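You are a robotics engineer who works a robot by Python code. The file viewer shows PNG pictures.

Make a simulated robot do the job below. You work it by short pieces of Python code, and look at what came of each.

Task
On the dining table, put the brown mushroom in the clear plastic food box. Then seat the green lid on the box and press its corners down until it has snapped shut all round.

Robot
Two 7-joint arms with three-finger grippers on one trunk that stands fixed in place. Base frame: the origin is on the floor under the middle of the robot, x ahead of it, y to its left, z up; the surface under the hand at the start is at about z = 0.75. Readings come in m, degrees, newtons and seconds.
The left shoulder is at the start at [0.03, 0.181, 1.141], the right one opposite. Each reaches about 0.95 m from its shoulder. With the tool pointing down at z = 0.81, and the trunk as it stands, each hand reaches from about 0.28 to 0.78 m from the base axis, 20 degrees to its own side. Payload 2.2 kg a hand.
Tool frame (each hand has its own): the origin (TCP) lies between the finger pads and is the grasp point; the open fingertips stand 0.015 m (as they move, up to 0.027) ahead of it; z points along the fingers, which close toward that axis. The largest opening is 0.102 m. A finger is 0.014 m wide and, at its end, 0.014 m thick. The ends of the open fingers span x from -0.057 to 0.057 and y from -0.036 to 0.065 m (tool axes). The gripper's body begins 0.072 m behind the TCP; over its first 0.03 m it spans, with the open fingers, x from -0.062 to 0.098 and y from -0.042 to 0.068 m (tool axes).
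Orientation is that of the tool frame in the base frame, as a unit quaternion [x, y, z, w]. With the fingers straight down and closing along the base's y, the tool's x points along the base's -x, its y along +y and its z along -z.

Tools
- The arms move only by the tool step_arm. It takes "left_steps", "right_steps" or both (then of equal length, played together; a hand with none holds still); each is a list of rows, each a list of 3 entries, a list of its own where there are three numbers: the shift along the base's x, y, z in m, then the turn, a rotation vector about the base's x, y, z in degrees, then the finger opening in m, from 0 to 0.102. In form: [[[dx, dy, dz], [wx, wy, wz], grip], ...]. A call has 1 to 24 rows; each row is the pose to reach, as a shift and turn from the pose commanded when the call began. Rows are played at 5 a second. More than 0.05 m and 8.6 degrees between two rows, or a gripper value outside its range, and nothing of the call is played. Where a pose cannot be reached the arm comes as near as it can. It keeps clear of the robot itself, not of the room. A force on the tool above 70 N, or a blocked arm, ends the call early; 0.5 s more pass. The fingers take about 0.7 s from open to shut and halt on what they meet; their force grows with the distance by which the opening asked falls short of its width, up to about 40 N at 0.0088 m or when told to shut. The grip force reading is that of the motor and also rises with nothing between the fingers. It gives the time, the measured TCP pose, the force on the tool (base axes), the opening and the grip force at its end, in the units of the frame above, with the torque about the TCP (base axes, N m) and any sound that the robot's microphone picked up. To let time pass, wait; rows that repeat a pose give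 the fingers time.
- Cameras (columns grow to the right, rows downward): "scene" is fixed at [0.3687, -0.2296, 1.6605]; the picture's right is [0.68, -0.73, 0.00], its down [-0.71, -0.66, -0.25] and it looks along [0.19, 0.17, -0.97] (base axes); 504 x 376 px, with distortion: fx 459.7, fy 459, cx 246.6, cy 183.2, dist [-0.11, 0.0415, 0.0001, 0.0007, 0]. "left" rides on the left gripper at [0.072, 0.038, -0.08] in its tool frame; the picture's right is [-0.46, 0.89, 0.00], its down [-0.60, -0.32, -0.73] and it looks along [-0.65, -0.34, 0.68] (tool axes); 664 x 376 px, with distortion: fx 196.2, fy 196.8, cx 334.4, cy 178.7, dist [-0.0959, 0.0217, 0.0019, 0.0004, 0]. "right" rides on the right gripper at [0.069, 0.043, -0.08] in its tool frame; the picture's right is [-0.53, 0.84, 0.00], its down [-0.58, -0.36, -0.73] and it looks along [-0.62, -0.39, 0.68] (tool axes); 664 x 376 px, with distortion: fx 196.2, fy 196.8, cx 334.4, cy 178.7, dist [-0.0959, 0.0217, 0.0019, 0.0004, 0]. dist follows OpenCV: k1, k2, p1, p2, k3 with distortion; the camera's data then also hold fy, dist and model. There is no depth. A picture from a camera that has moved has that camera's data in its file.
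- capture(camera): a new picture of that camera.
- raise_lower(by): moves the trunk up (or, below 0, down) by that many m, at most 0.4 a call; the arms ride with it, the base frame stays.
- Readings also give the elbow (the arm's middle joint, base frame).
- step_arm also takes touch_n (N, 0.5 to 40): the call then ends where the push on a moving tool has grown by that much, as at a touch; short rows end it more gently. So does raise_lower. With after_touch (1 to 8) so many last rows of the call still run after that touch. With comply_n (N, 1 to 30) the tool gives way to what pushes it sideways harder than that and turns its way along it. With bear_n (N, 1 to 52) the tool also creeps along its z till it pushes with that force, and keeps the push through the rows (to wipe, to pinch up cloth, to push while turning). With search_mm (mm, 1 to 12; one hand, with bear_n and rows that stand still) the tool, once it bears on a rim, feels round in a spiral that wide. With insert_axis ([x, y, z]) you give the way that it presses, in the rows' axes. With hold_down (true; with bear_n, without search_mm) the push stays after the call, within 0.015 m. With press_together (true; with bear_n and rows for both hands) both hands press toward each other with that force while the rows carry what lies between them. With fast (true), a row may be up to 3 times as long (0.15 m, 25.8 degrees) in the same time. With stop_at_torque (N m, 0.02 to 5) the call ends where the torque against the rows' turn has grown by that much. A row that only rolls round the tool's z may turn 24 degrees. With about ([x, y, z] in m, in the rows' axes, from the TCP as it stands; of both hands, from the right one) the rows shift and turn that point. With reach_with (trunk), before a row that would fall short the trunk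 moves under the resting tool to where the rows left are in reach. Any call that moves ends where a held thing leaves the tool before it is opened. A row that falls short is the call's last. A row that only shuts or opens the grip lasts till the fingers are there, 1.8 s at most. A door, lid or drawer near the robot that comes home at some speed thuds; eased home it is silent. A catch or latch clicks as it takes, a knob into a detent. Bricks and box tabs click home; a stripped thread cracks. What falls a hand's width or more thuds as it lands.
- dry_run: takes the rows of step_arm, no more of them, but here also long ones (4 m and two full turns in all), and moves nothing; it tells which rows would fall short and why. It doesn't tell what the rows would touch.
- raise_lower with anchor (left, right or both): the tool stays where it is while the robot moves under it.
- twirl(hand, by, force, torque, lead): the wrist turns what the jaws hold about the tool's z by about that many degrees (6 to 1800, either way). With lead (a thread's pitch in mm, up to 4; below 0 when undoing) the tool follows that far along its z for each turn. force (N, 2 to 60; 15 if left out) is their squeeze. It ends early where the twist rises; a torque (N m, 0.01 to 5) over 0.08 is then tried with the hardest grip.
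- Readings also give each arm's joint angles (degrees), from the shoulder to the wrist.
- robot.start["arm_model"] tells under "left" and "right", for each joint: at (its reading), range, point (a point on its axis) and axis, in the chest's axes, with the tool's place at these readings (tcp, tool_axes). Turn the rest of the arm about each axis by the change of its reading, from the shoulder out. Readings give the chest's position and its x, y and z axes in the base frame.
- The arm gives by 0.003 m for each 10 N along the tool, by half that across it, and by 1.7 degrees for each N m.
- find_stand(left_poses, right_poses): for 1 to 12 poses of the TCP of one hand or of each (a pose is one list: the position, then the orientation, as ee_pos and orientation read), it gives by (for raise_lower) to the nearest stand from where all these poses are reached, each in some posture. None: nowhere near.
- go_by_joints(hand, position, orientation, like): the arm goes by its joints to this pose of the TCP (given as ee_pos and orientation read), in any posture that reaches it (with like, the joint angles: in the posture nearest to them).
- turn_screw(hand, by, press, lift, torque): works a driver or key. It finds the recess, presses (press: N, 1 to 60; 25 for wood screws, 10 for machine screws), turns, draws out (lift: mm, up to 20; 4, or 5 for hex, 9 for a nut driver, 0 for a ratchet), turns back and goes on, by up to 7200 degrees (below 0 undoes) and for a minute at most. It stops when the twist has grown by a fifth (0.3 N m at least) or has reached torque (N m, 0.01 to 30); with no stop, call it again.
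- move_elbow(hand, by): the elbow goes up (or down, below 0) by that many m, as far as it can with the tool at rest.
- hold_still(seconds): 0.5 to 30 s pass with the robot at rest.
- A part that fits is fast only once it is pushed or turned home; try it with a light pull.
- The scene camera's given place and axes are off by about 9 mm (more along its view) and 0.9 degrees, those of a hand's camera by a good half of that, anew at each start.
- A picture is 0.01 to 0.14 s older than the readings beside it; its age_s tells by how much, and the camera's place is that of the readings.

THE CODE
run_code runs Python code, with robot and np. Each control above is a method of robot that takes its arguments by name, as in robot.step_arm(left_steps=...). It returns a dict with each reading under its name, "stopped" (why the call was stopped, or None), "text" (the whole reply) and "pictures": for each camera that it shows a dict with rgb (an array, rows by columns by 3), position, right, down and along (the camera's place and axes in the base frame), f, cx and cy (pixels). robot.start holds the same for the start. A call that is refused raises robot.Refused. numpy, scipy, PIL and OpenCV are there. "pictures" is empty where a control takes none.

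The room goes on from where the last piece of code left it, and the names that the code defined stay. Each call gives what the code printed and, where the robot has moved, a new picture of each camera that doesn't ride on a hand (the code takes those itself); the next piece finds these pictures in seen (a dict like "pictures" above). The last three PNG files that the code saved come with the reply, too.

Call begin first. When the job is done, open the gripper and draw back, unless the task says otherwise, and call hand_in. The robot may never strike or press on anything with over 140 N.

Request:
begin()

```text
The code runs in /workdir/runs/start0.
clock: 0.0
left_ee_pos: [0.5473, 0.003, 1.1214]
left_orientation: [0.0, 1.0, 0.0, -0.001]
left_force: [1.0, 0.0, 0.4]
left_wrist_torque: [0.01, -0.01, -0.05]
left_gripper_width: 0.0997
left_grip_force: 0.0
left_joint angles: [-24.9, 33.1, 5.8, 81.2, -19.4, 69.6, 33.2]
left_elbow: [0.2551, 0.1784, 1.4378]
right_ee_pos: [0.4196, -0.3359, 1.0913]
right_orientation: [0.0, 1.0, 0.001, -0.002]
right_force: [-0.1, -0.7, 0.1]
right_wrist_torque: [0.0, -0.01, 0.03]
right_gripper_width: 0.0997
right_grip_force: 0.0
right_joint angles: [12.1, -0.6, 13.1, 107.1, -23.2, 58.1, -0.1]
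right_elbow: [0.1018, -0.3186, 1.4742]
trunk travel left (down, up): [-0.225, 0.315]
chest position: [0.0032, -0.0012, 1.1395]
chest axes: [[1.0, -0.0004, -0.0028], [0.0004, 1.0, 0.001], [0.0028, -0.001, 1.0]]
at 0 s; pictures: scene
```

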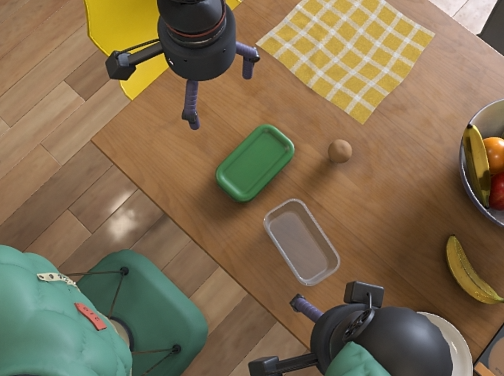

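```python
from PIL import Image
import cv2
print(robot.start.keys())
P={}
for c in ['scene','left','right']:
    r=robot.capture(camera=c)
    p=r['pictures'][c]; P[c]=p
    print(c,{k:v for k,v in p.items() if k!='rgb'})
    im=Image.fromarray(p['rgb']); im=im.resize((im.width*2,im.height*2),Image.LANCZOS); im.save(f'{c}.png')
print(r['text'])
print(robot.start['arm_model'])
```

```text
dict_keys(['stopped', 'text', 'clock', 'left_ee_pos', 'left_orientation', 'left_force', 'left_wrist_torque', 'left_gripper_width', 'left_grip_force', 'left_joint angles', 'left_elbow', 'right_ee_pos', 'right_orientation', 'right_force', 'right_wrist_torque', 'right_gripper_width', 'right_grip_force', 'right_joint angles', 'right_elbow', 'trunk travel left (down, up)', 'chest position', 'chest axes', 'pictures', 'arm_model'])
scene {'position': array([ 0.3687, -0.2296,  1.6605]), 'right': array([ 0.6801, -0.7331,  0.    ]), 'down': array([-0.7092, -0.6578, -0.2536]), 'along': array([ 0.1859,  0.1724, -0.9673]), 'f': 459.7, 'cx': 246.6, 'cy': 183.2, 'fy': 459.0, 'dist': array([-1.10e-01,  4.15e-02,  1.00e-04,  7.00e-04,  0.00e+00]), 'model': 'radial', 'age_s': 0.019}
left {'position': array([0.4766, 0.0404, 1.2023]), 'right': array([ 4.665e-01,  8.845e-01, -4.000e-04]), 'down': array([ 0.6052, -0.3188,  0.7294]), 'along': array([ 0.6451, -0.3405, -0.6841]), 'f': 196.2, 'cx': 334.4, 'cy': 178.7, 'fy': 196.8, 'dist': array([-0.0959,  0.0217,  0.0019,  0.0004,  0.    ]), 'model': 'radial', 'age_s': 0.022}
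right {'position': array([ 0.3509, -0.2917,  1.1707]), 'right': array([5.349e-01, 8.449e-01, 6.000e-04]), 'down': array([ 0.577 , -0.3658,  0.7301]), 'along': array([ 0.6172, -0.3902, -0.6833]), 'f': 196.2, 'cx': 334.4, 'cy': 178.7, 'fy': 196.8, 'dist': array([-0.0959,  0.0217,  0.0019,  0.0004,  0.    ]), 'model': 'radial', 'age_s': 0.022}
taken
{'left': {'at': [-24.89, 33.1, 5.76, 81.24, -19.41, 69.64, 33.22], 'range': [[-129.0, 129.0], [-84.0, 118.0], [-26.0, 95.0], [2.0, 147.0], [-164.0, 164.0], [-115.0, 115.0], [-172.0, 172.0]], 'point': [[0.0272, 0.1248, -0.1561], [0.0268, 0.1824, 0.0012], [0.1191, 0.196, 0.1635], [0.2521, 0.1797, 0.2997], [0.3562, 0.1266, 0.2954], [0.5409, 0.0057, 0.2146], [0.5412, 0.0056, 0.1446]], 'axis': [[-0.0026, 0.3439, 0.939], [0.4218, 0.8518, -0.3108], [0.4218, 0.8518, -0.3108], [0.4218, 0.8518, -0.3108], [-0.7857, 0.5144, 0.3435], [0.5482, 0.8363, 0.0014], [-0.0046, 0.0014, 1.0]], 'slides': [False, False, False, False, False, False, False], 'tcp': [0.5419, 0.0054, -0.0139], 'tool_axes': [[-1.0, 0.0005, -0.0046], [0.0005, 1.0, -0.0014], [0.0046, -0.0014, -1.0]]}, 'right': {'at': [12.06, -0.62, 13.09, 107.12, -23.22, 58.14, -0.07], 'range': [[-129.0, 129.0], [-84.0, 118.0], [-26.0, 95.0], [2.0, 147.0], [-164.0, 164.0], [-115.0, 115.0], [-172.0, 172.0]], 'point': [[0.0272, -0.1228, -0.1558], [0.0268, -0.18, 0.0016], [0.0243, -0.2437, 0.1777], [0.0998, -0.3186, 0.3364], [0.2122, -0.3338, 0.3082], [0.4124, -0.3342, 0.1851], [0.4127, -0.3342, 0.1151]], 'axis': [[0.0026, 0.3419, -0.9397], [0.2079, 0.919, 0.335], [0.2079, 0.919, 0.335], [0.2079, 0.919, 0.335], [0.8518, -0.0018, -0.5239], [0.0016, 1.0, -0.0009], [0.0046, -0.0009, -1.0]], 'slides': [False, False, False, False, False, False, False], 'tcp': [0.4135, -0.3344, -0.0434], 'tool_axes': [[-1.0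, 0.0003, -0.0046], [0.0003, 1.0, -0.0009], [0.0046, -0.0009, -1.0]]}}
at 0 s; pictures: scene.png, left.png, right.png
```

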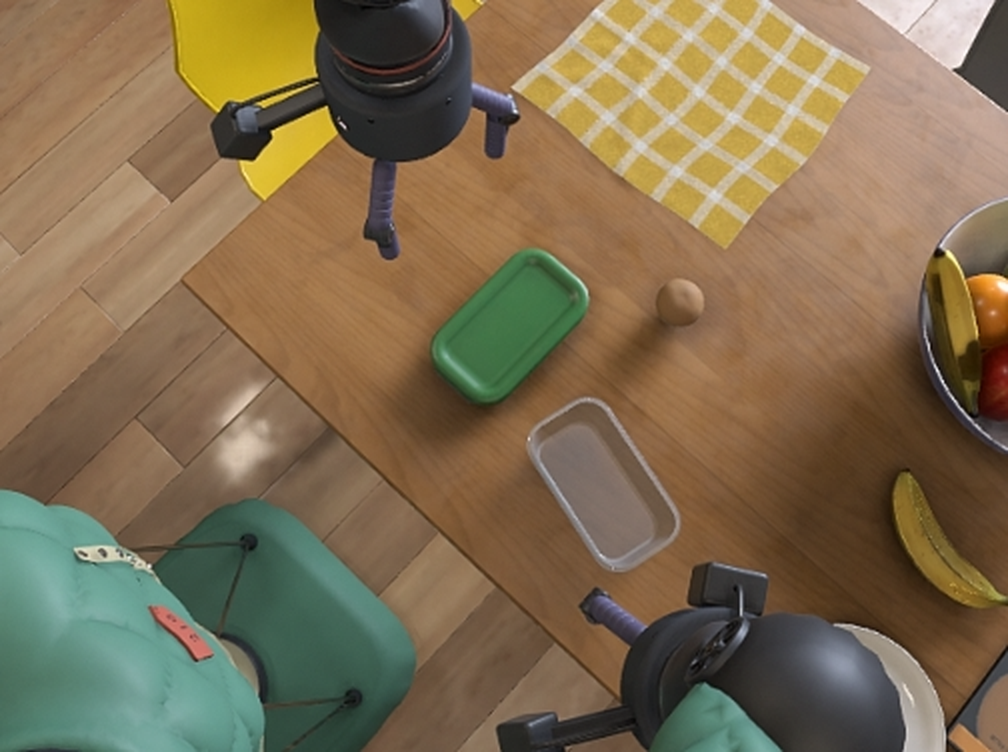

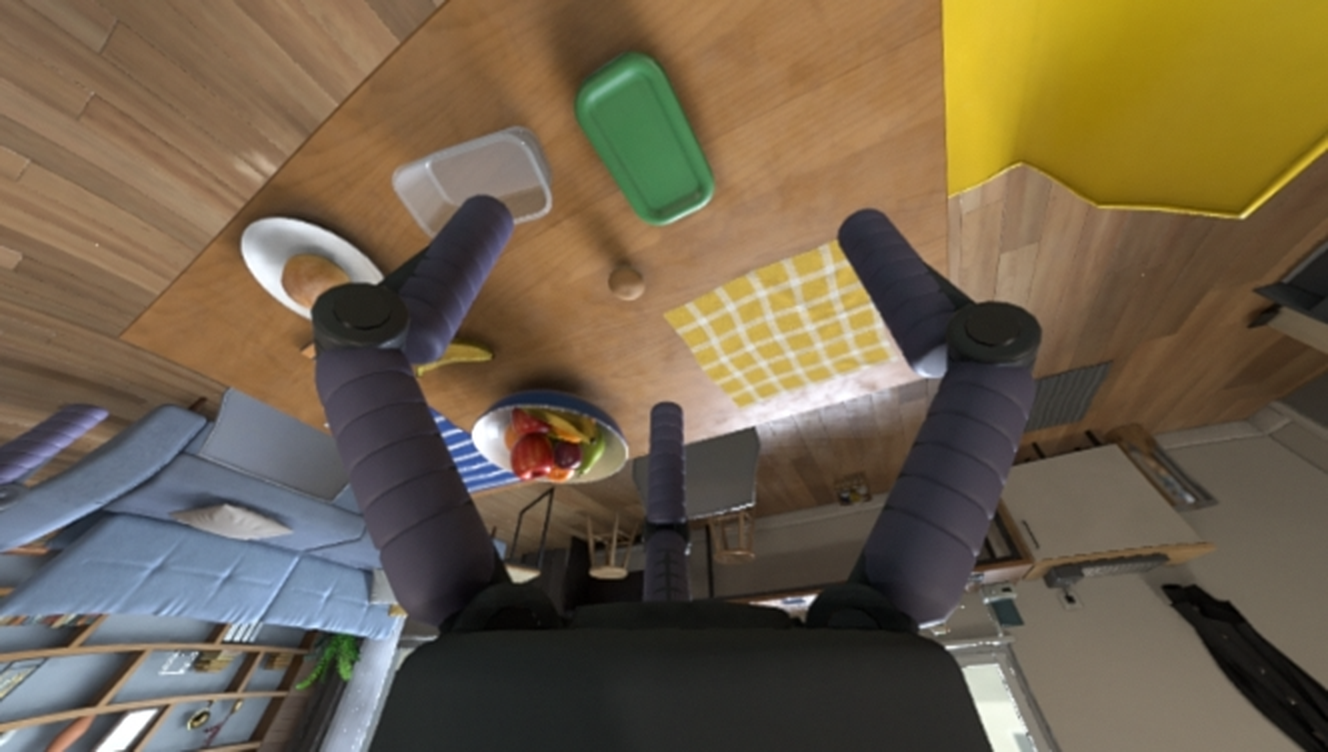

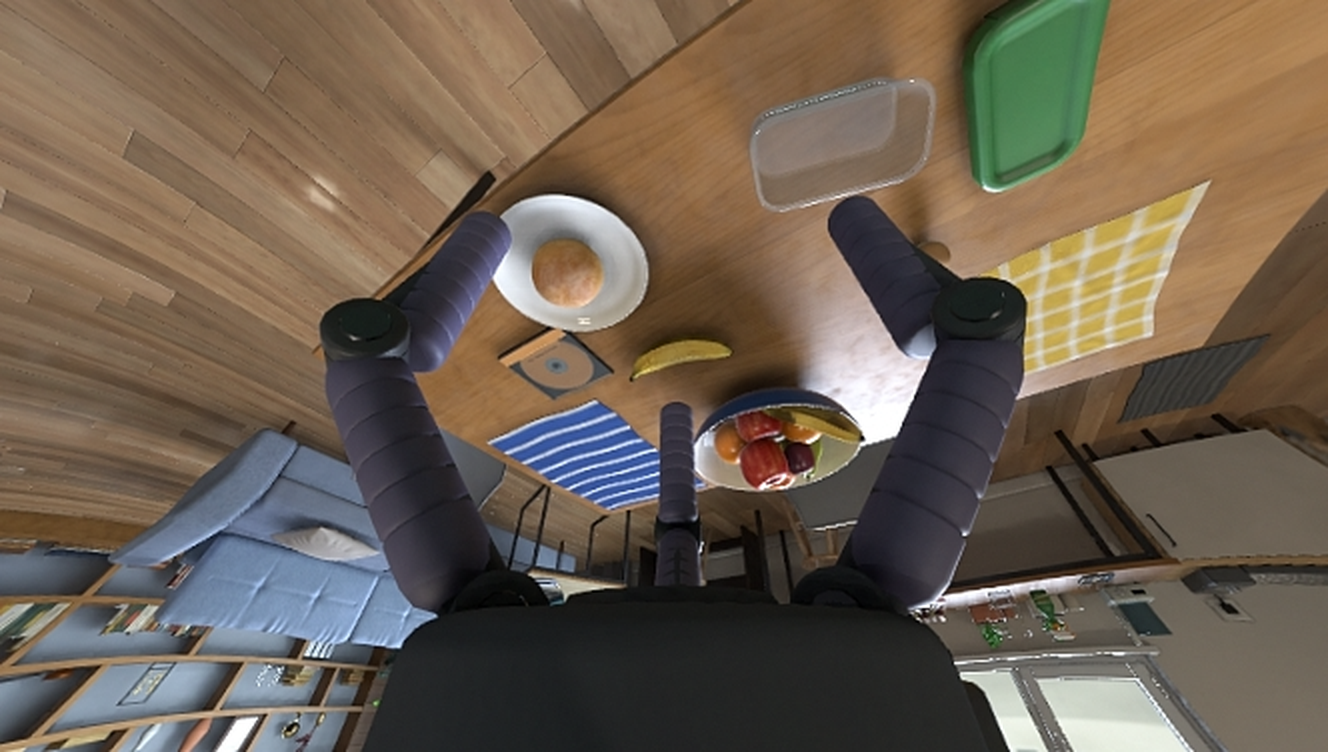

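```python
from scipy.spatial.transform import Rotation as Rot
def Kof(p): return np.array([[p['f'],0,p['cx']],[0,p['fy'],p['cy']],[0,0,1.]])
def Rof(p): return np.array([p['right'],p['down'],p['along']])
def ray(p,u,v):
    x=cv2.undistortPointsIter(np.array([[[u,v]]],float),Kof(p),np.array(p['dist']),None,None,(cv2.TERM_CRITERIA_COUNT|cv2.TERM_CRITERIA_EPS,100,1e-10))[0,0]
    d=Rof(p).T@np.array([x[0],x[1],1.]); return np.array(p['position']),d/np.linalg.norm(d)
def onz(p,u,v,z):
    o,d=ray(p,u,v); return o+d*(z-o[2])/d[2]
def proj(p,X):
    X=np.atleast_2d(X); c=(X-p['position'])@Rof(p).T
    x=c[:,0]/c[:,2]; y=c[:,1]/c[:,2]; k1,k2,p1,p2,k3=p['dist']
    r2=x*x+y*y; f=1+k1*r2+k2*r2*r2+k3*r2**3
    xd=x*f+2*p1*x*y+p2*(r2+2*x*x); yd=y*f+p1*(r2+2*y*y)+2*p2*x*y
    return np.stack([p['f']*xd+p['cx'],p['fy']*yd+p['cy']],1)
def tri(obs):
    A=np.zeros((3,3));b=np.zeros(3)
    for p,u,v in obs:
        o,d=ray(p,u,v); M=np.eye(3)-np.outer(d,d); A+=M; b+=M@o
    X=np.linalg.solve(A,b)
    return X,[np.round(proj(p,X)[0]-[u,v],1) for p,u,v in obs]
def crop(p,box,s,name):
    im=Image.fromarray(p['rgb']).crop(box); im=im.resize((im.width*s,im.height*s),Image.BICUBIC); im.save(name)
def ortho(p,z,x0,x1,y0,y1,res=0.0005,grid=0.02):
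    # top view: picture up = +x, picture left = +y
    xs=np.arange(x1,x0,-res); ys=np.arange(y1,y0,-res)
    X,Y=np.meshgrid(xs,ys,indexing='ij')
    uv=proj(p,np.stack([X.ravel(),Y.ravel(),np.full(X.size,z)],1)).reshape(X.shape+(2,)).astype(np.float32)
    im=cv2.remap(p['rgb'],uv[...,0],uv[...,1],cv2.INTER_CUBIC)
    if grid:
        for gx in np.arange(np.ceil(x0/grid)*grid,x1,grid):
            r=int(round((x1-gx)/res)); cv2.line(im,(0,r),(8,r),(255,255,255),1); cv2.putText(im,f'{gx:.2f}',(10,r+4),cv2.FONT_HERSHEY_SIMPLEX,0.35,(255,255,255),1)
        for gy in np.arange(np.ceil(y0/grid)*grid,y1,grid):
            c=int(round((y1-gy)/res)); cv2.line(im,(c,0),(c,8),(255,255,255),1); cv2.putText(im,f'{gy:.2f}',(c-16,20),cv2.FONT_HERSHEY_SIMPLEX,0.35,(255,255,255),1)
    return im
crop(P['scene'],(200,110,370,300),5,'a.png')
crop(P['left'],(180,10,380,170),5,'b.png')
crop(P['right'],(360,0,580,150),5,'c.png')
print(tri([(P['scene'],340,151),(P['left'],313,141)]))
for nm,uv in dict(lidc=(255,163),boxc=(302,242)).items(): print(nm,onz(P['scene'],*uv,0.77))
```

```text
(array([ 0.72891545, -0.16254659,  0.75856032]), [array([ 0.8, -1.8]), array([-1. , -1.1])])
lidc [ 0.5824896  -0.05454483  0.77      ]
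boxc [ 0.52630753 -0.23026765  0.77      ]
at 0 s; pictures: a.png, b.png, c.png
```

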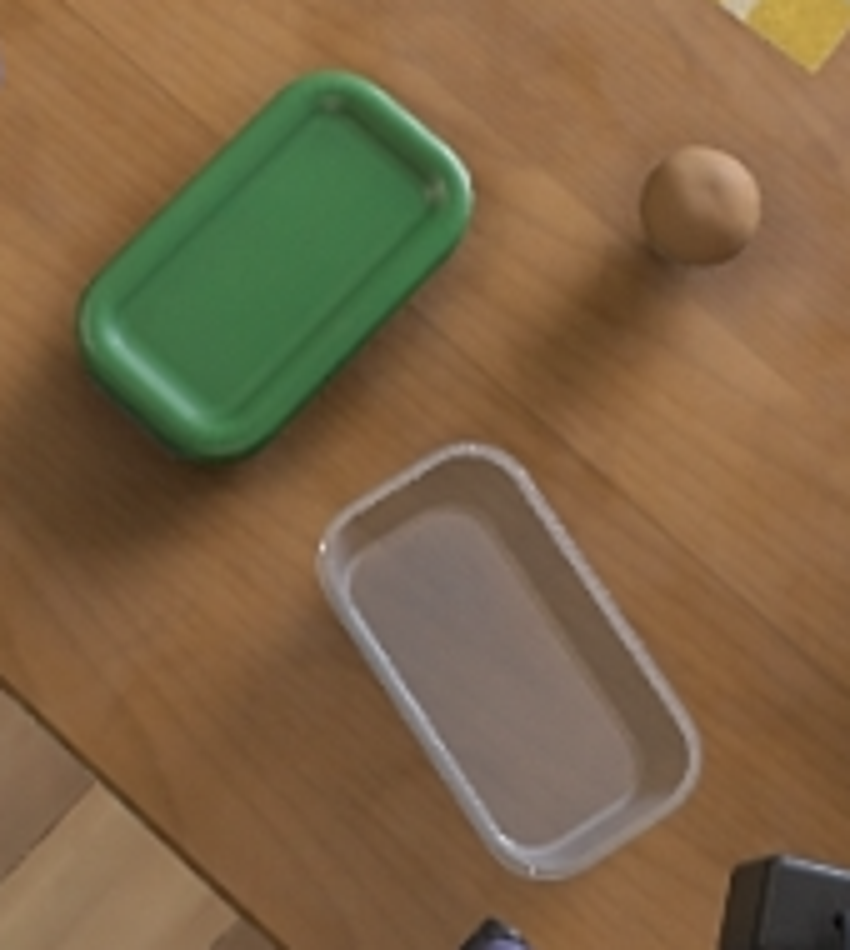

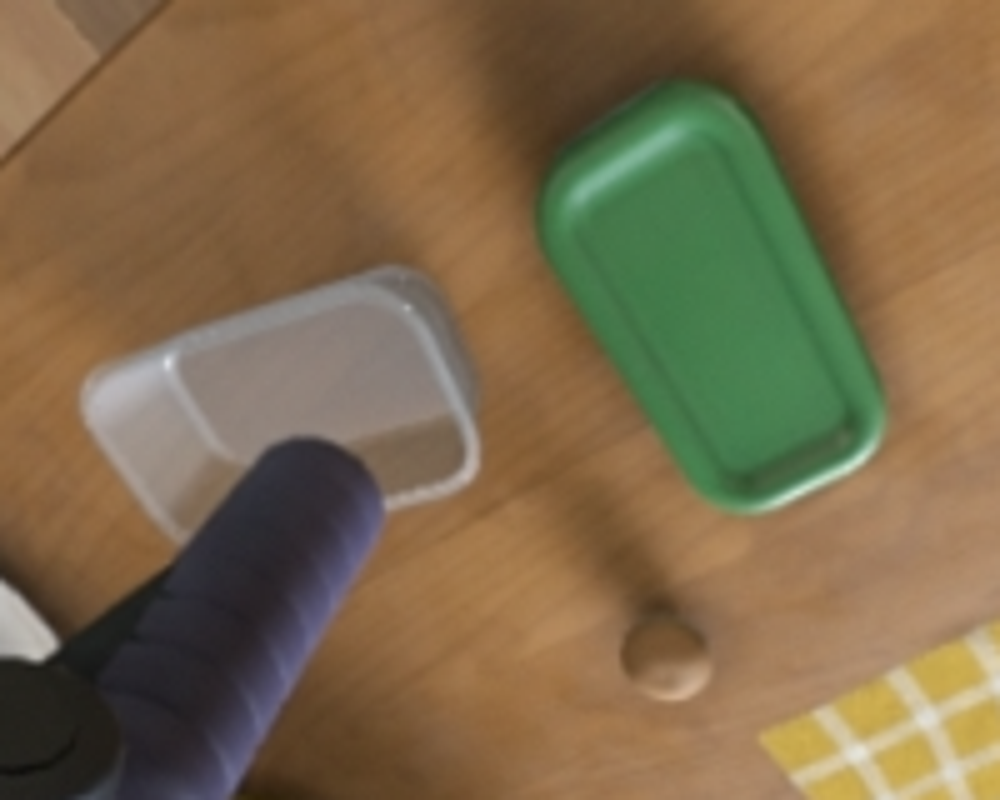

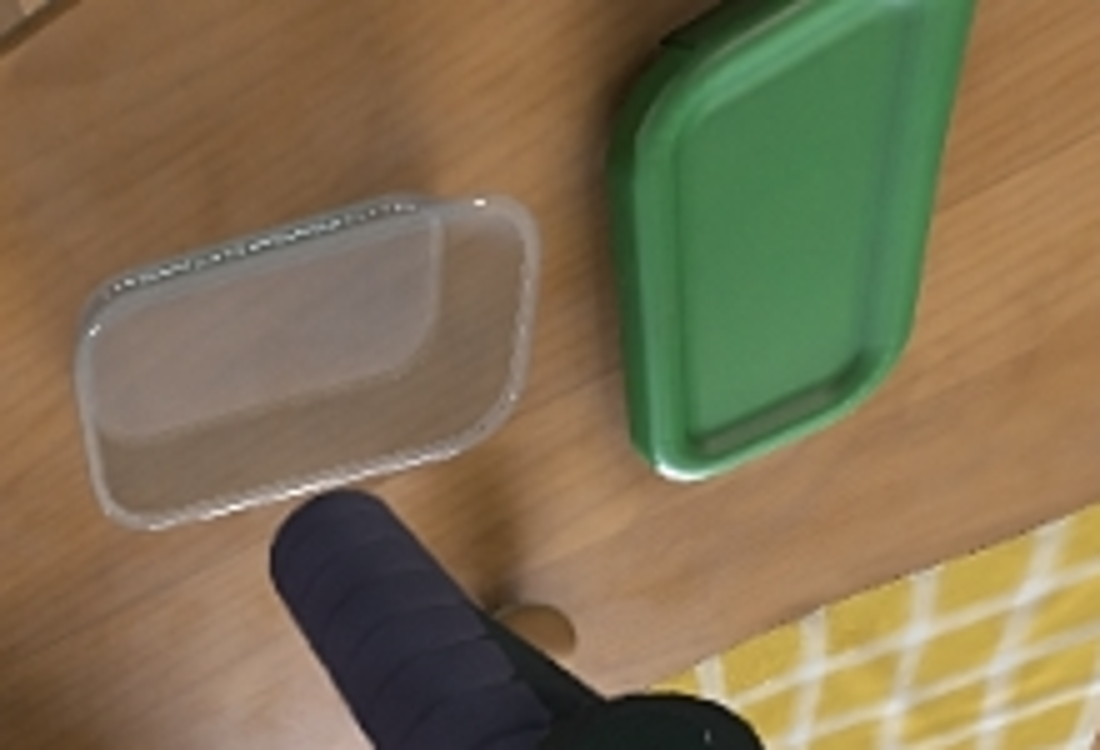

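```python
for z,nm in [(0.75,'a'),(0.78,'b'),(0.81,'c')]:
    ims=[ortho(P[c],z,0.42,0.80,-0.36,0.06,res=0.0008,grid=0.04) for c in ['scene','left','right']]
    Image.fromarray(np.hstack(ims)).save(nm+'.png')
```

```text
at 0 s; pictures: a.png, b.png, c.png
```

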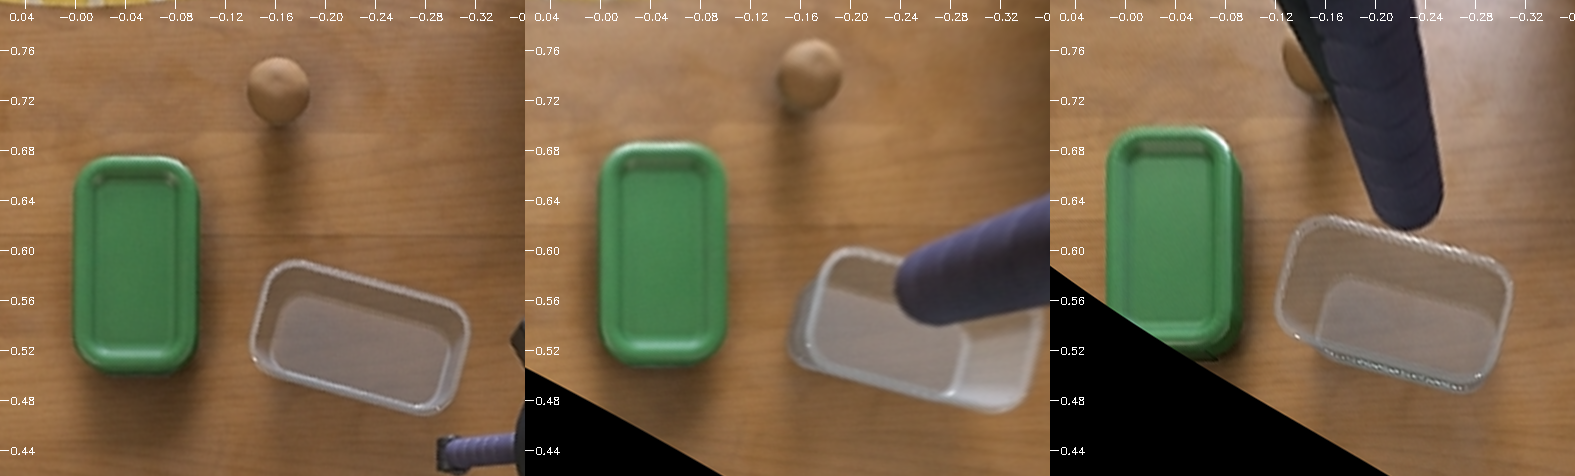

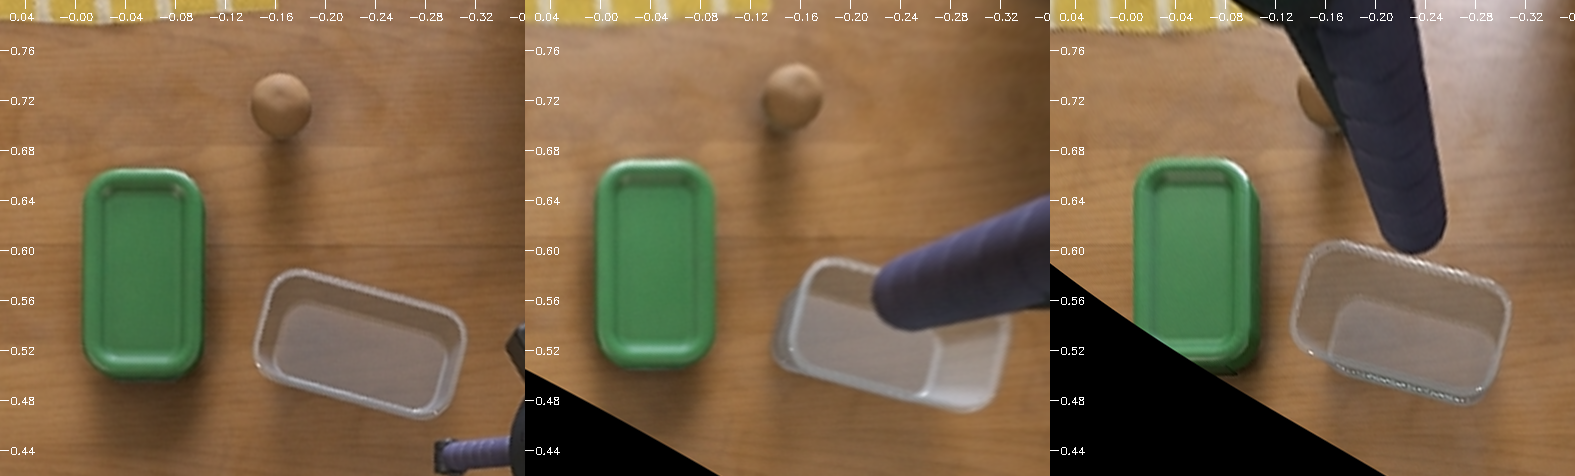

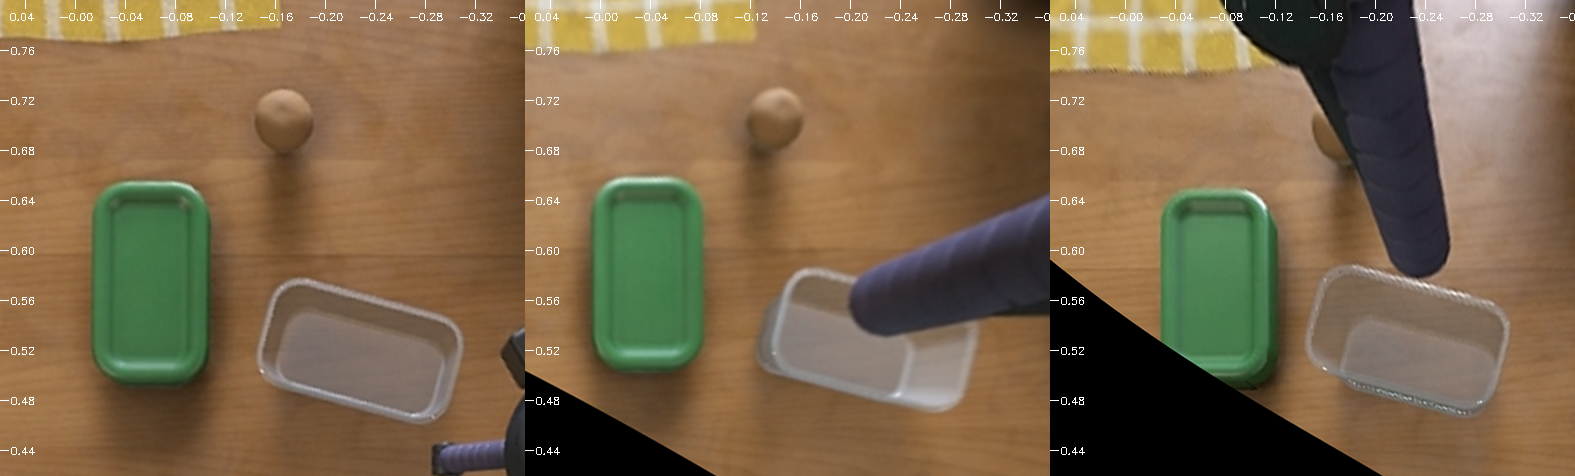

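```python
ST=dict(robot.start)
GR={'left':0.1,'right':0.1}
def upd(r):
    for k,v in r.items():
        if k!='pictures': ST[k]=v
    return r
def pose(h): return np.array(ST[h+'_ee_pos'],float),Rot.from_quat(ST[h+'_orientation'])
DOWN=Rot.from_quat([0,1,0,0])
def Rz(a): return Rot.from_euler('z',a,degrees=True)
def down(yaw): return Rz(yaw)*DOWN
def brief(r,h):
    print(h,'pos',np.round(r[h+'_ee_pos'],4),'yaw/tilt',np.round((Rot.from_quat(r[h+'_orientation'])*DOWN.inv()).as_rotvec(degrees=True),1),'F',r[h+'_force'],'T',r[h+'_wrist_torque'],'w',r[h+'_gripper_width'],'gf',r[h+'_grip_force'],'stop',r['stopped'],{k:v for k,v in r.items() if 'sound' in k or 'hear' in k})
def rows_to(h,pos=None,rot=None,grip=None,step=0.03,astep=7,hold=1):
    p0,R0=pose(h)
    d=np.zeros(3) if pos is None else np.array(pos,float)-p0
    w=np.zeros(3) if rot is None else (rot*R0.inv()).as_rotvec(degrees=True)
    g=GR[h] if grip is None else grip
    n=max(1,int(np.ceil(np.linalg.norm(d)/step)),int(np.ceil(np.linalg.norm(w)/astep)))
    return [[list(map(float,d*min(i,n)/n)),list(map(float,w*min(i,n)/n)),float(g)] for i in range(1,n+1+hold)]
def move(h,pos=None,rot=None,grip=None,step=0.03,astep=7,hold=1,quiet=False,**kw):
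    if grip is not None: GR[h]=grip
    for it in range(8):
        rows=rows_to(h,pos,rot,grip,step,astep,hold)
        last=len(rows)<=24
        r=upd(robot.step_arm(**{h+'_steps':rows[:24]},**kw))
        if last or r['stopped']: break
    if not quiet: brief(r,h)
    return r
def dry(h,pos,rot):
    r=robot.dry_run(**{h+'_steps':rows_to(h,pos,rot,step=0.1,astep=25,hold=0)}); print(r['text'])
SH=[]
def shot(c,name=None,s=2):
    p=robot.capture(camera=c)['pictures'][c]; SH.append((c,p))
    if name:
        im=Image.fromarray(p['rgb']); im.resize((im.width*s,im.height*s),Image.LANCZOS).save(name)
    print('shot',len(SH)-1,c,np.round(p['position'],4))
    return p
SH+= [(c,P[c]) for c in ['scene','left','right']]
dry('left',[0.56,0.04,0.86],down(0))
r=move('left',[0.56,0.04,0.87],down(0))
print(r['text'])
p=shot('left','a.png')
```

```text
every row is in reach
left pos [0.5595 0.0407 0.8716] yaw/tilt [0.1 0.1 0. ] F [-0.6, -0.5, -0.3] T [0.0, 0.01, -0.01] w 0.0997 gf 0.1 stop None {}
clock: 3.1
left_ee_pos: [0.5595, 0.0407, 0.8716]
left_orientation: [0.0, 1.0, 0.001, -0.001]
left_force: [-0.6, -0.5, -0.3]
left_wrist_torque: [0.0, 0.01, -0.01]
left_gripper_width: 0.0997
left_grip_force: 0.1
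left_joint angles: [-12.6, 44.9, 18.3, 83.1, -30.0, 42.2, 36.4]
left_elbow: [0.3416, 0.1811, 1.338]
right_ee_pos: [0.4194, -0.3355, 1.0916]
right_orientation: [0.0, 1.0, 0.001, -0.002]
right_force: [-0.5, 0.2, -0.1]
right_wrist_torque: [-0.01, 0.0, 0.0]
right_gripper_width: 0.0997
right_grip_force: 0.1
right_joint angles: [12.1, -0.7, 13.1, 107.2, -23.1, 58.2, -0.1]
right_elbow: [0.1036, -0.3201, 1.4741]
left joints allow a turn about the tool's z of: [210.0, -140.0]
trunk travel left (down, up): [-0.225, 0.315]
chest position: [0.0035, -0.0011, 1.1395]
chest axes: [[1.0, 0.0, -0.003], [0.0, 1.0, 0.0009], [0.003, -0.0009, 1.0]]
shot 3 left [0.4869 0.0792 0.9531]
at 3 s; pictures: scene, a.png
```

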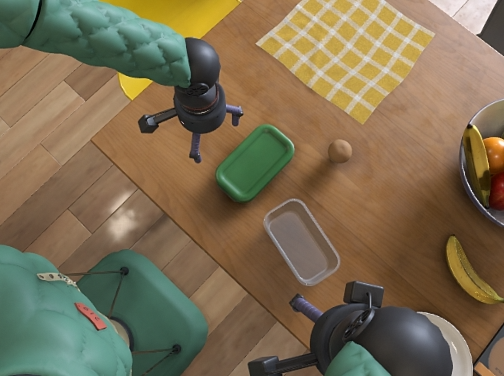

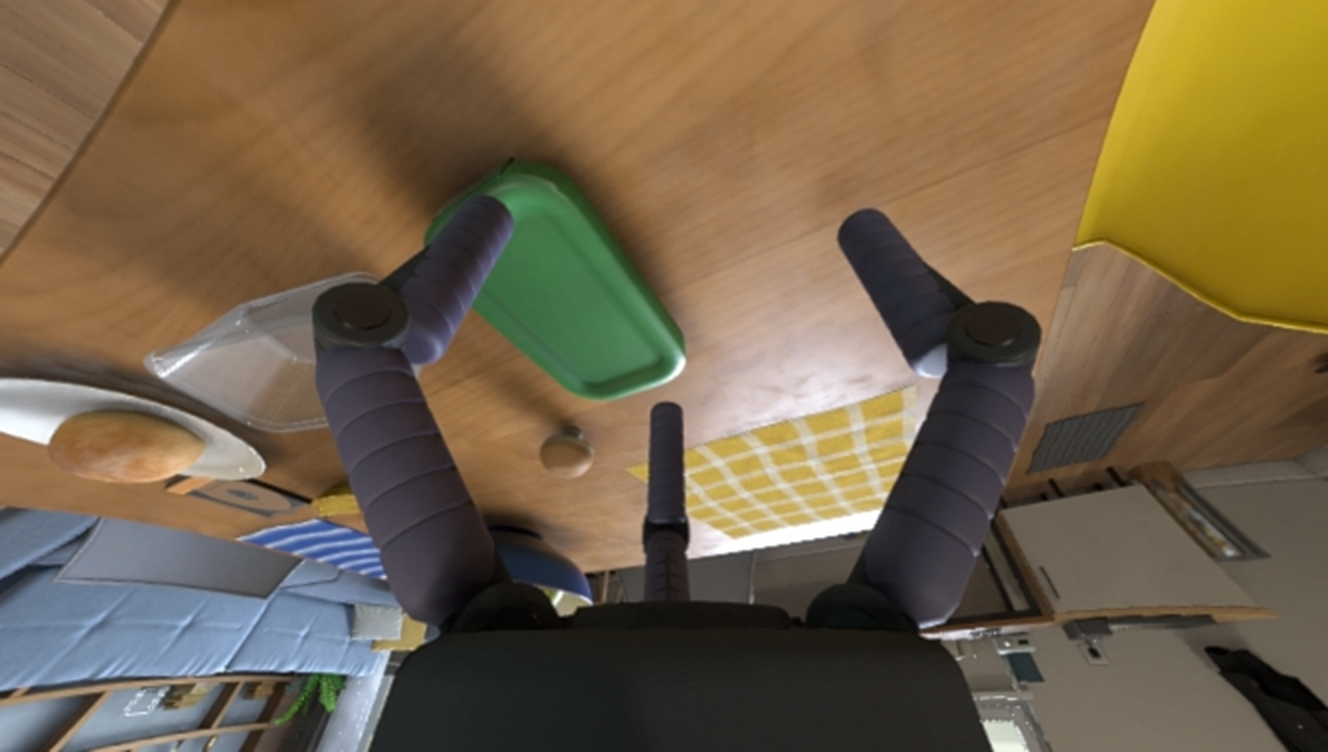

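```python
move('left',[0.50,-0.05,0.87],down(28))
p=shot('left','a.png')
move('left',[0.47,-0.05,0.81],down(28))
p=shot('left','b.png')
move('left',[0.47,-0.05,0.87],down(28))
move('left',[0.585,0.06,0.87],down(-62))
move('left',[0.585,0.06,0.81],down(-62))
p=shot('left','c.png')
```

```text
left pos [ 0.5004 -0.049   0.8704] yaw/tilt [ 0.2 -0.3 27.9] F [-0.1, 0.8, 0.4] T [0.01, 0.01, 0.02] w 0.0997 gf 0.1 stop None {}
shot 4 left [ 0.4182 -0.05    0.9497]
left pos [ 0.4704 -0.0505  0.8089] yaw/tilt [-0.1  0.1 28. ] F [-0.9, 0.2, -0.3] T [0.01, 0.0, 0.02] w 0.0997 gf 0.1 stop None {}
shot 5 left [ 0.3883 -0.0511  0.8906]
left pos [ 0.4692 -0.0497  0.8698] yaw/tilt [-0.1  0.1 28. ] F [0.9, -0.1, 0.0] T [-0.02, -0.01, 0.04] w 0.0997 gf 0.1 stop None {}
left pos [0.5856 0.0593 0.8708] yaw/tilt [ -0.1   0.4 -62.2] F [-0.1, -0.8, 0.5] T [0.0, 0.02, 0.0] w 0.0997 gf 0.1 stop None {}
left pos [0.5849 0.0612 0.8099] yaw/tilt [ -0.2  -0.2 -61.7] F [0.2, 0.4, -0.7] T [-0.05, -0.02, -0.02] w 0.0997 gf 0.0 stop None {}
shot 6 left [0.5843 0.1419 0.891 ]
at 12 s; pictures: scene, a.png, b.png, c.png
```

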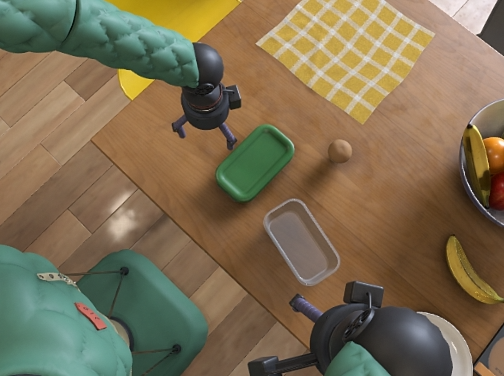

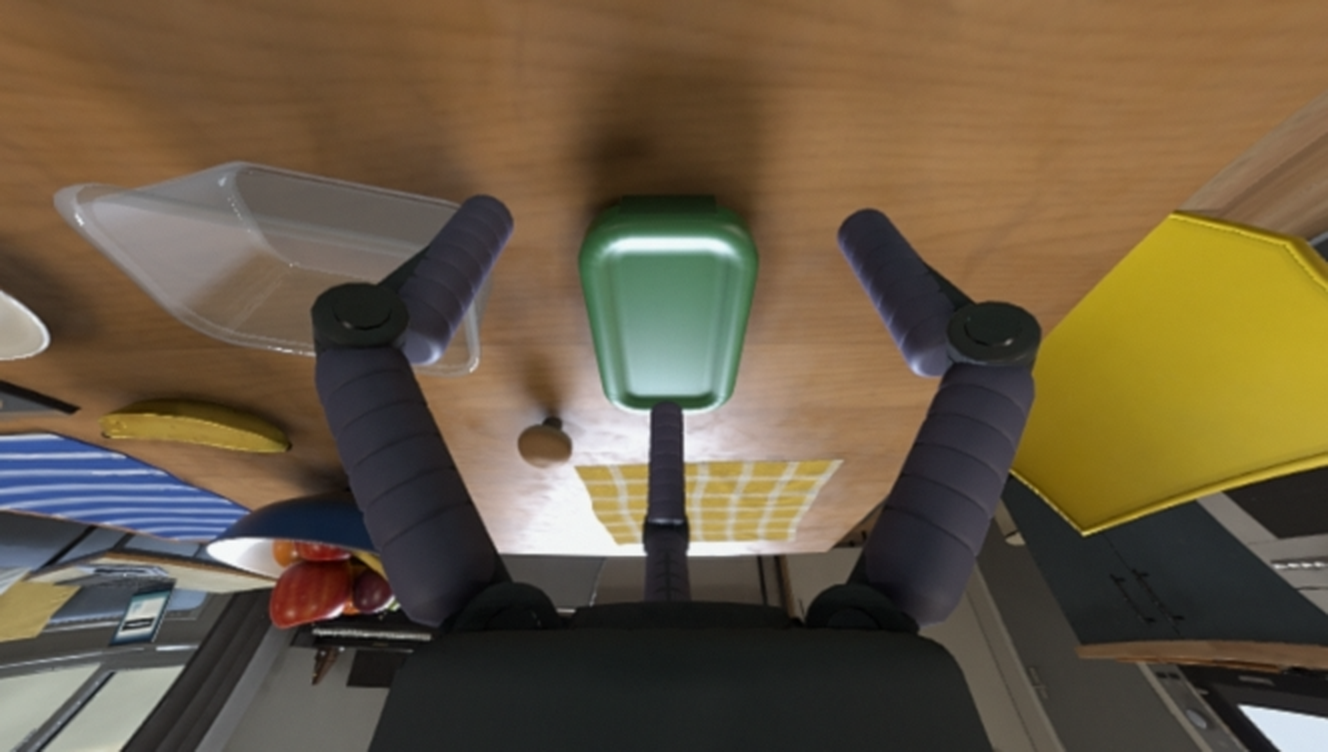

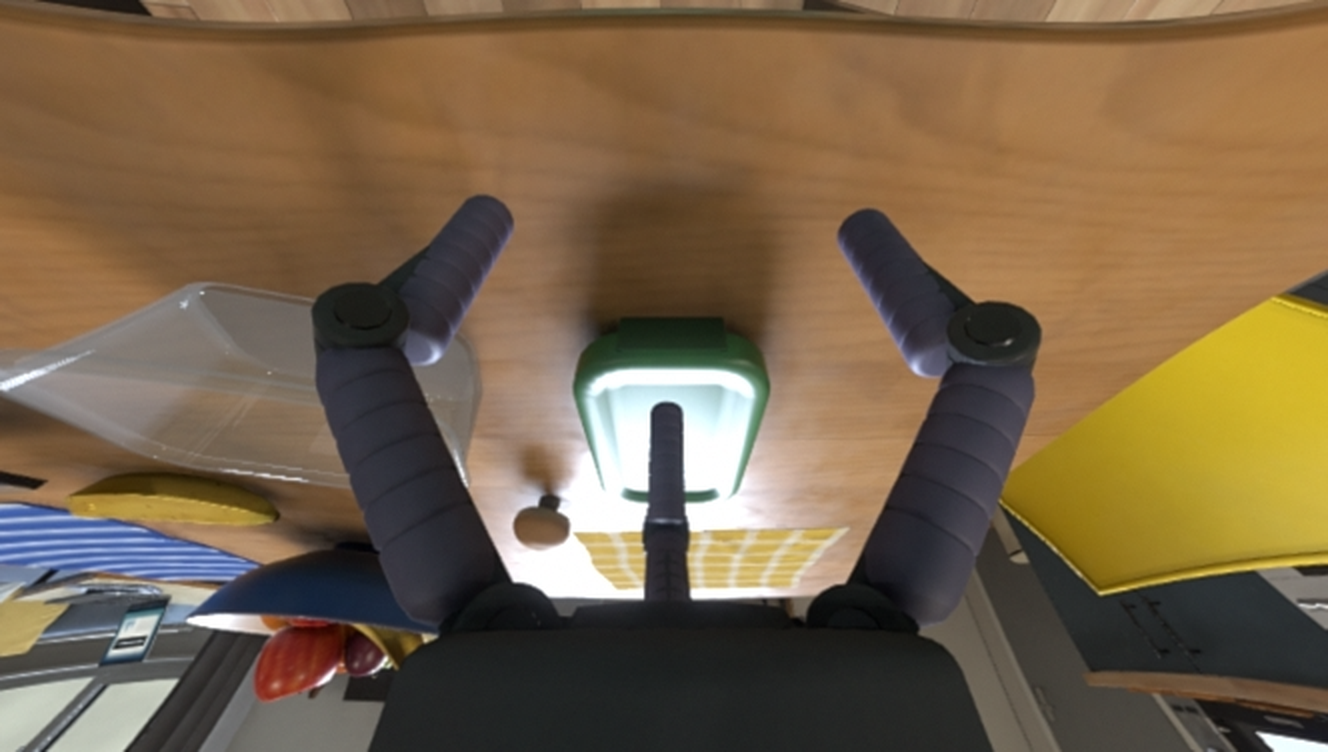

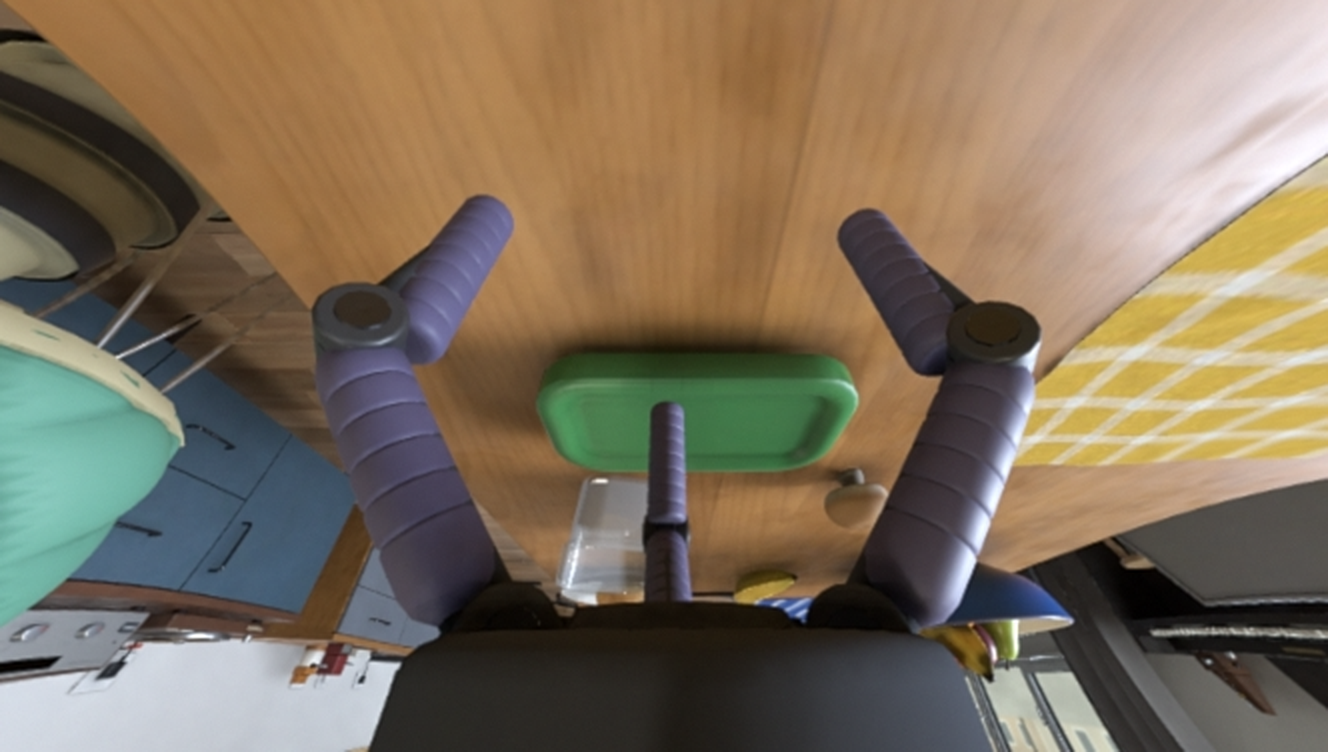

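```python
def cropf(p,box,s,gamma=1.0):
    im=Image.fromarray((255*(p['rgb']/255.)**gamma).astype(np.uint8)).crop(box); return im.resize((im.width*s,im.height*s),Image.BICUBIC)
cropf(SH[4][1],(250,85,400,245),6,0.7).save('a.png')
cropf(SH[5][1],(245,145,400,285),6,0.7).save('b.png')
cropf(SH[6][1],(255,160,455,300),6,0.7).save('c.png')
```

```text
at 12 s; pictures: a.png, b.png, c.png
```

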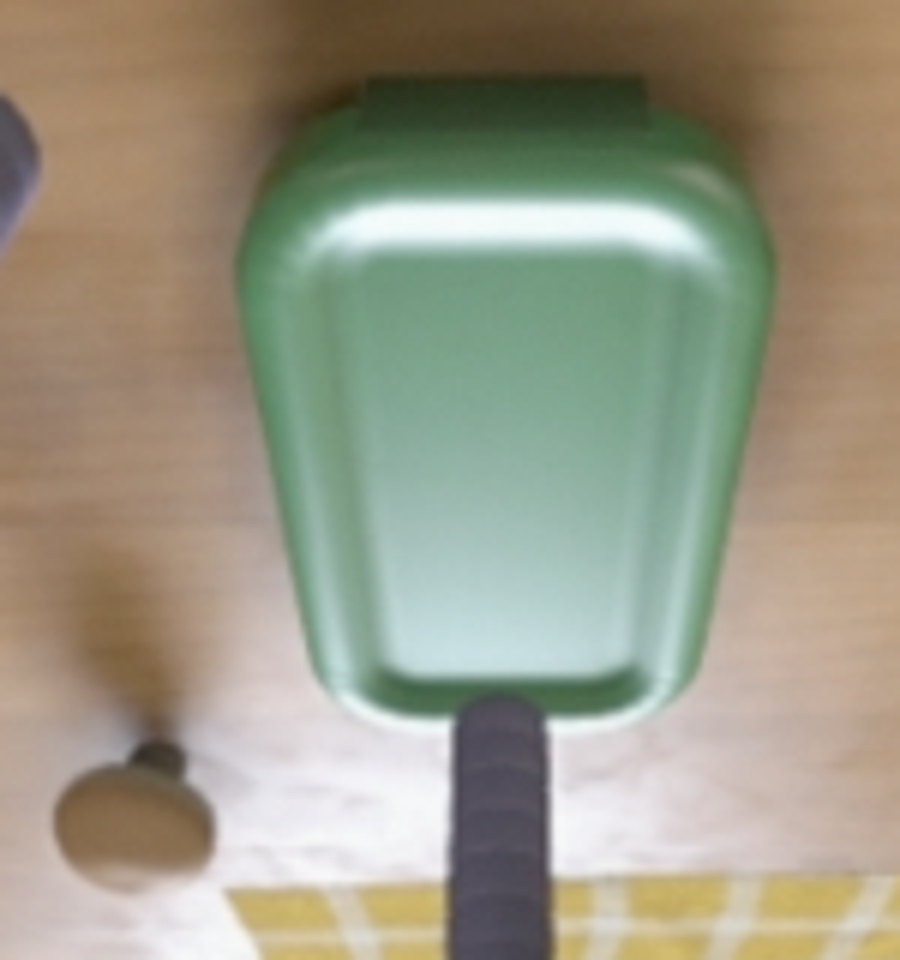

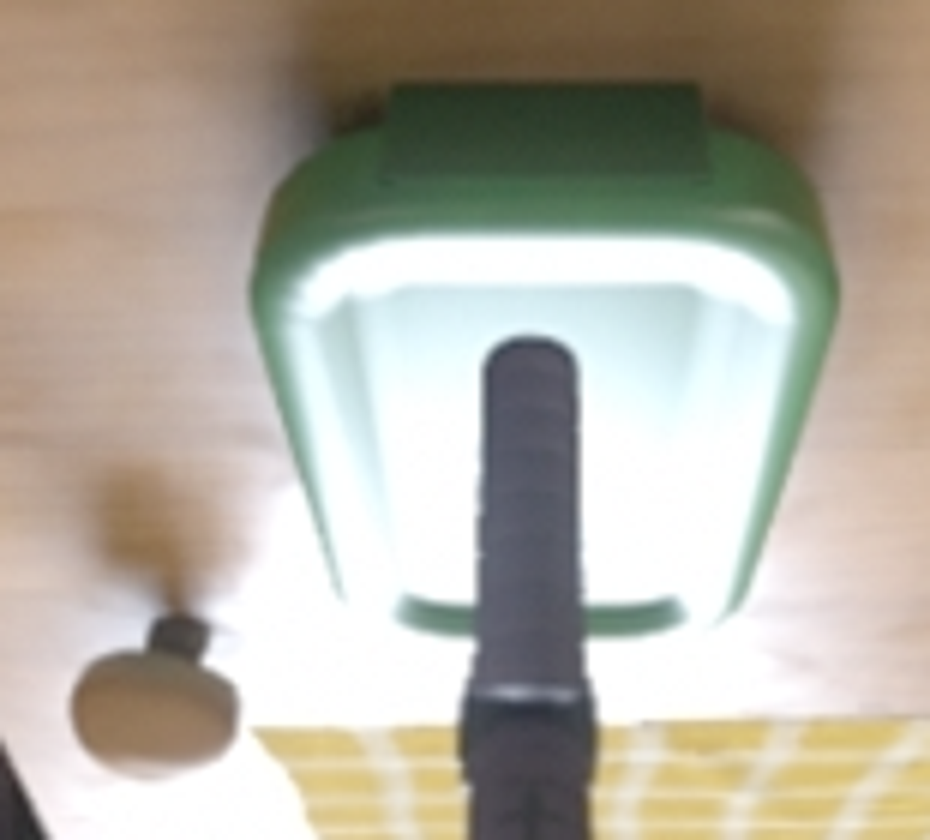

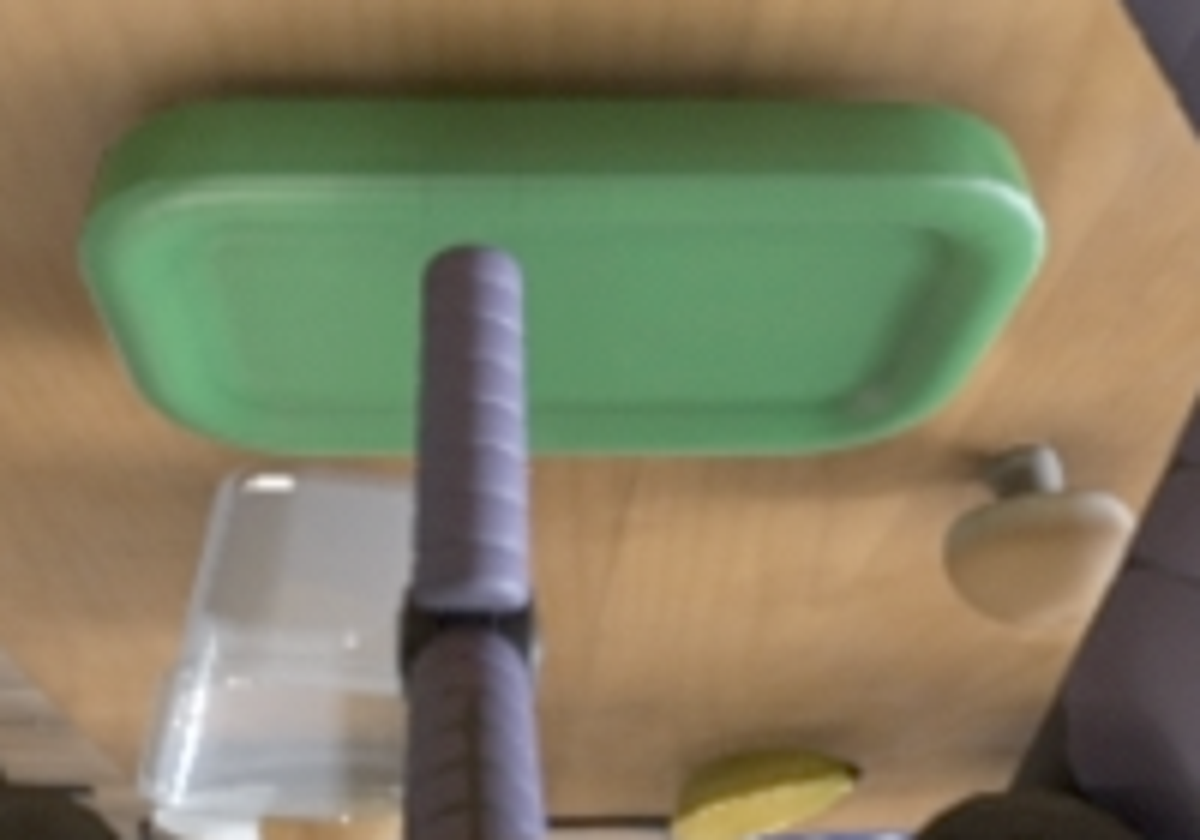

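```python
move('left',[0.585,0.06,0.88],down(-62))
views=[([0.585,0.0,0.90],-62),([0.66,0.0,0.90],-110),([0.60,-0.06,0.92],-62),([0.60,-0.05,0.95],-15),([0.62,-0.05,0.92],28),([0.58,-0.07,0.92],75)]
ims=[]
for pos,yaw in views:
    r=move('left',pos,down(yaw),hold=2)
    ims.append(shot('left')['rgb'])
    if r['stopped']: break
Image.fromarray(np.vstack([np.hstack(ims[i:i+2]) for i in range(0,len(ims)-1,2)])).save('a.png')
```

```text
left pos [0.5842 0.0587 0.8786] yaw/tilt [  0.   -0.2 -62.1] F [0.1, -0.2, -0.3] T [-0.01, 0.03, -0.02] w 0.0997 gf 0.0 stop None {}
left pos [0.5864 0.0014 0.9015] yaw/tilt [  0.1   0.2 -62.1] F [-0.6, 0.2, -0.3] T [-0.03, 0.0, -0.02] w 0.0997 gf 0.0 stop None {}
shot 7 left [0.5855 0.0823 0.9828]
left pos [ 0.6581 -0.0018  0.8992] yaw/tilt [-3.000e-01  1.000e-01 -1.101e+02] F [-0.1, -0.4, -0.1] T [-0.01, 0.01, 0.02] w 0.0997 gf 0.1 stop None {}
shot 8 left [0.7178 0.0525 0.9806]
left pos [ 0.6009 -0.0591  0.9236] yaw/tilt [  0.5  -0.5 -61.8] F [0.1, 0.3, -0.7] T [0.0, 0.0, -0.01] w 0.0997 gf 0.0 stop None {}
shot 9 left [0.5989 0.0214 1.0028]
left pos [ 0.6003 -0.0501  0.9469] yaw/tilt [  0.    0.3 -15.2] F [0.2, -0.2, -0.4] T [0.0, -0.02, -0.06] w 0.0997 gf 0.1 stop None {}
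shot 10 left [0.5412 0.0051 1.0279]
left pos [ 0.6192 -0.0491  0.9198] yaw/tilt [-0.2  0.1 27.9] F [-0.2, 0.2, -0.2] T [0.02, 0.02, 0.02] w 0.0997 gf 0.0 stop None {}
shot 11 left [ 0.5373 -0.0498  1.0006]
left pos [ 0.5811 -0.0717  0.9209] yaw/tilt [ 0.2 -0.2 75.2] F [0.1, -0.1, -0.6] T [-0.02, -0.03, -0.02] w 0.0997 gf 0.0 stop None {}
shot 12 left [ 0.525  -0.133   1.0015]
at 24 s; pictures: scene, a.png
```

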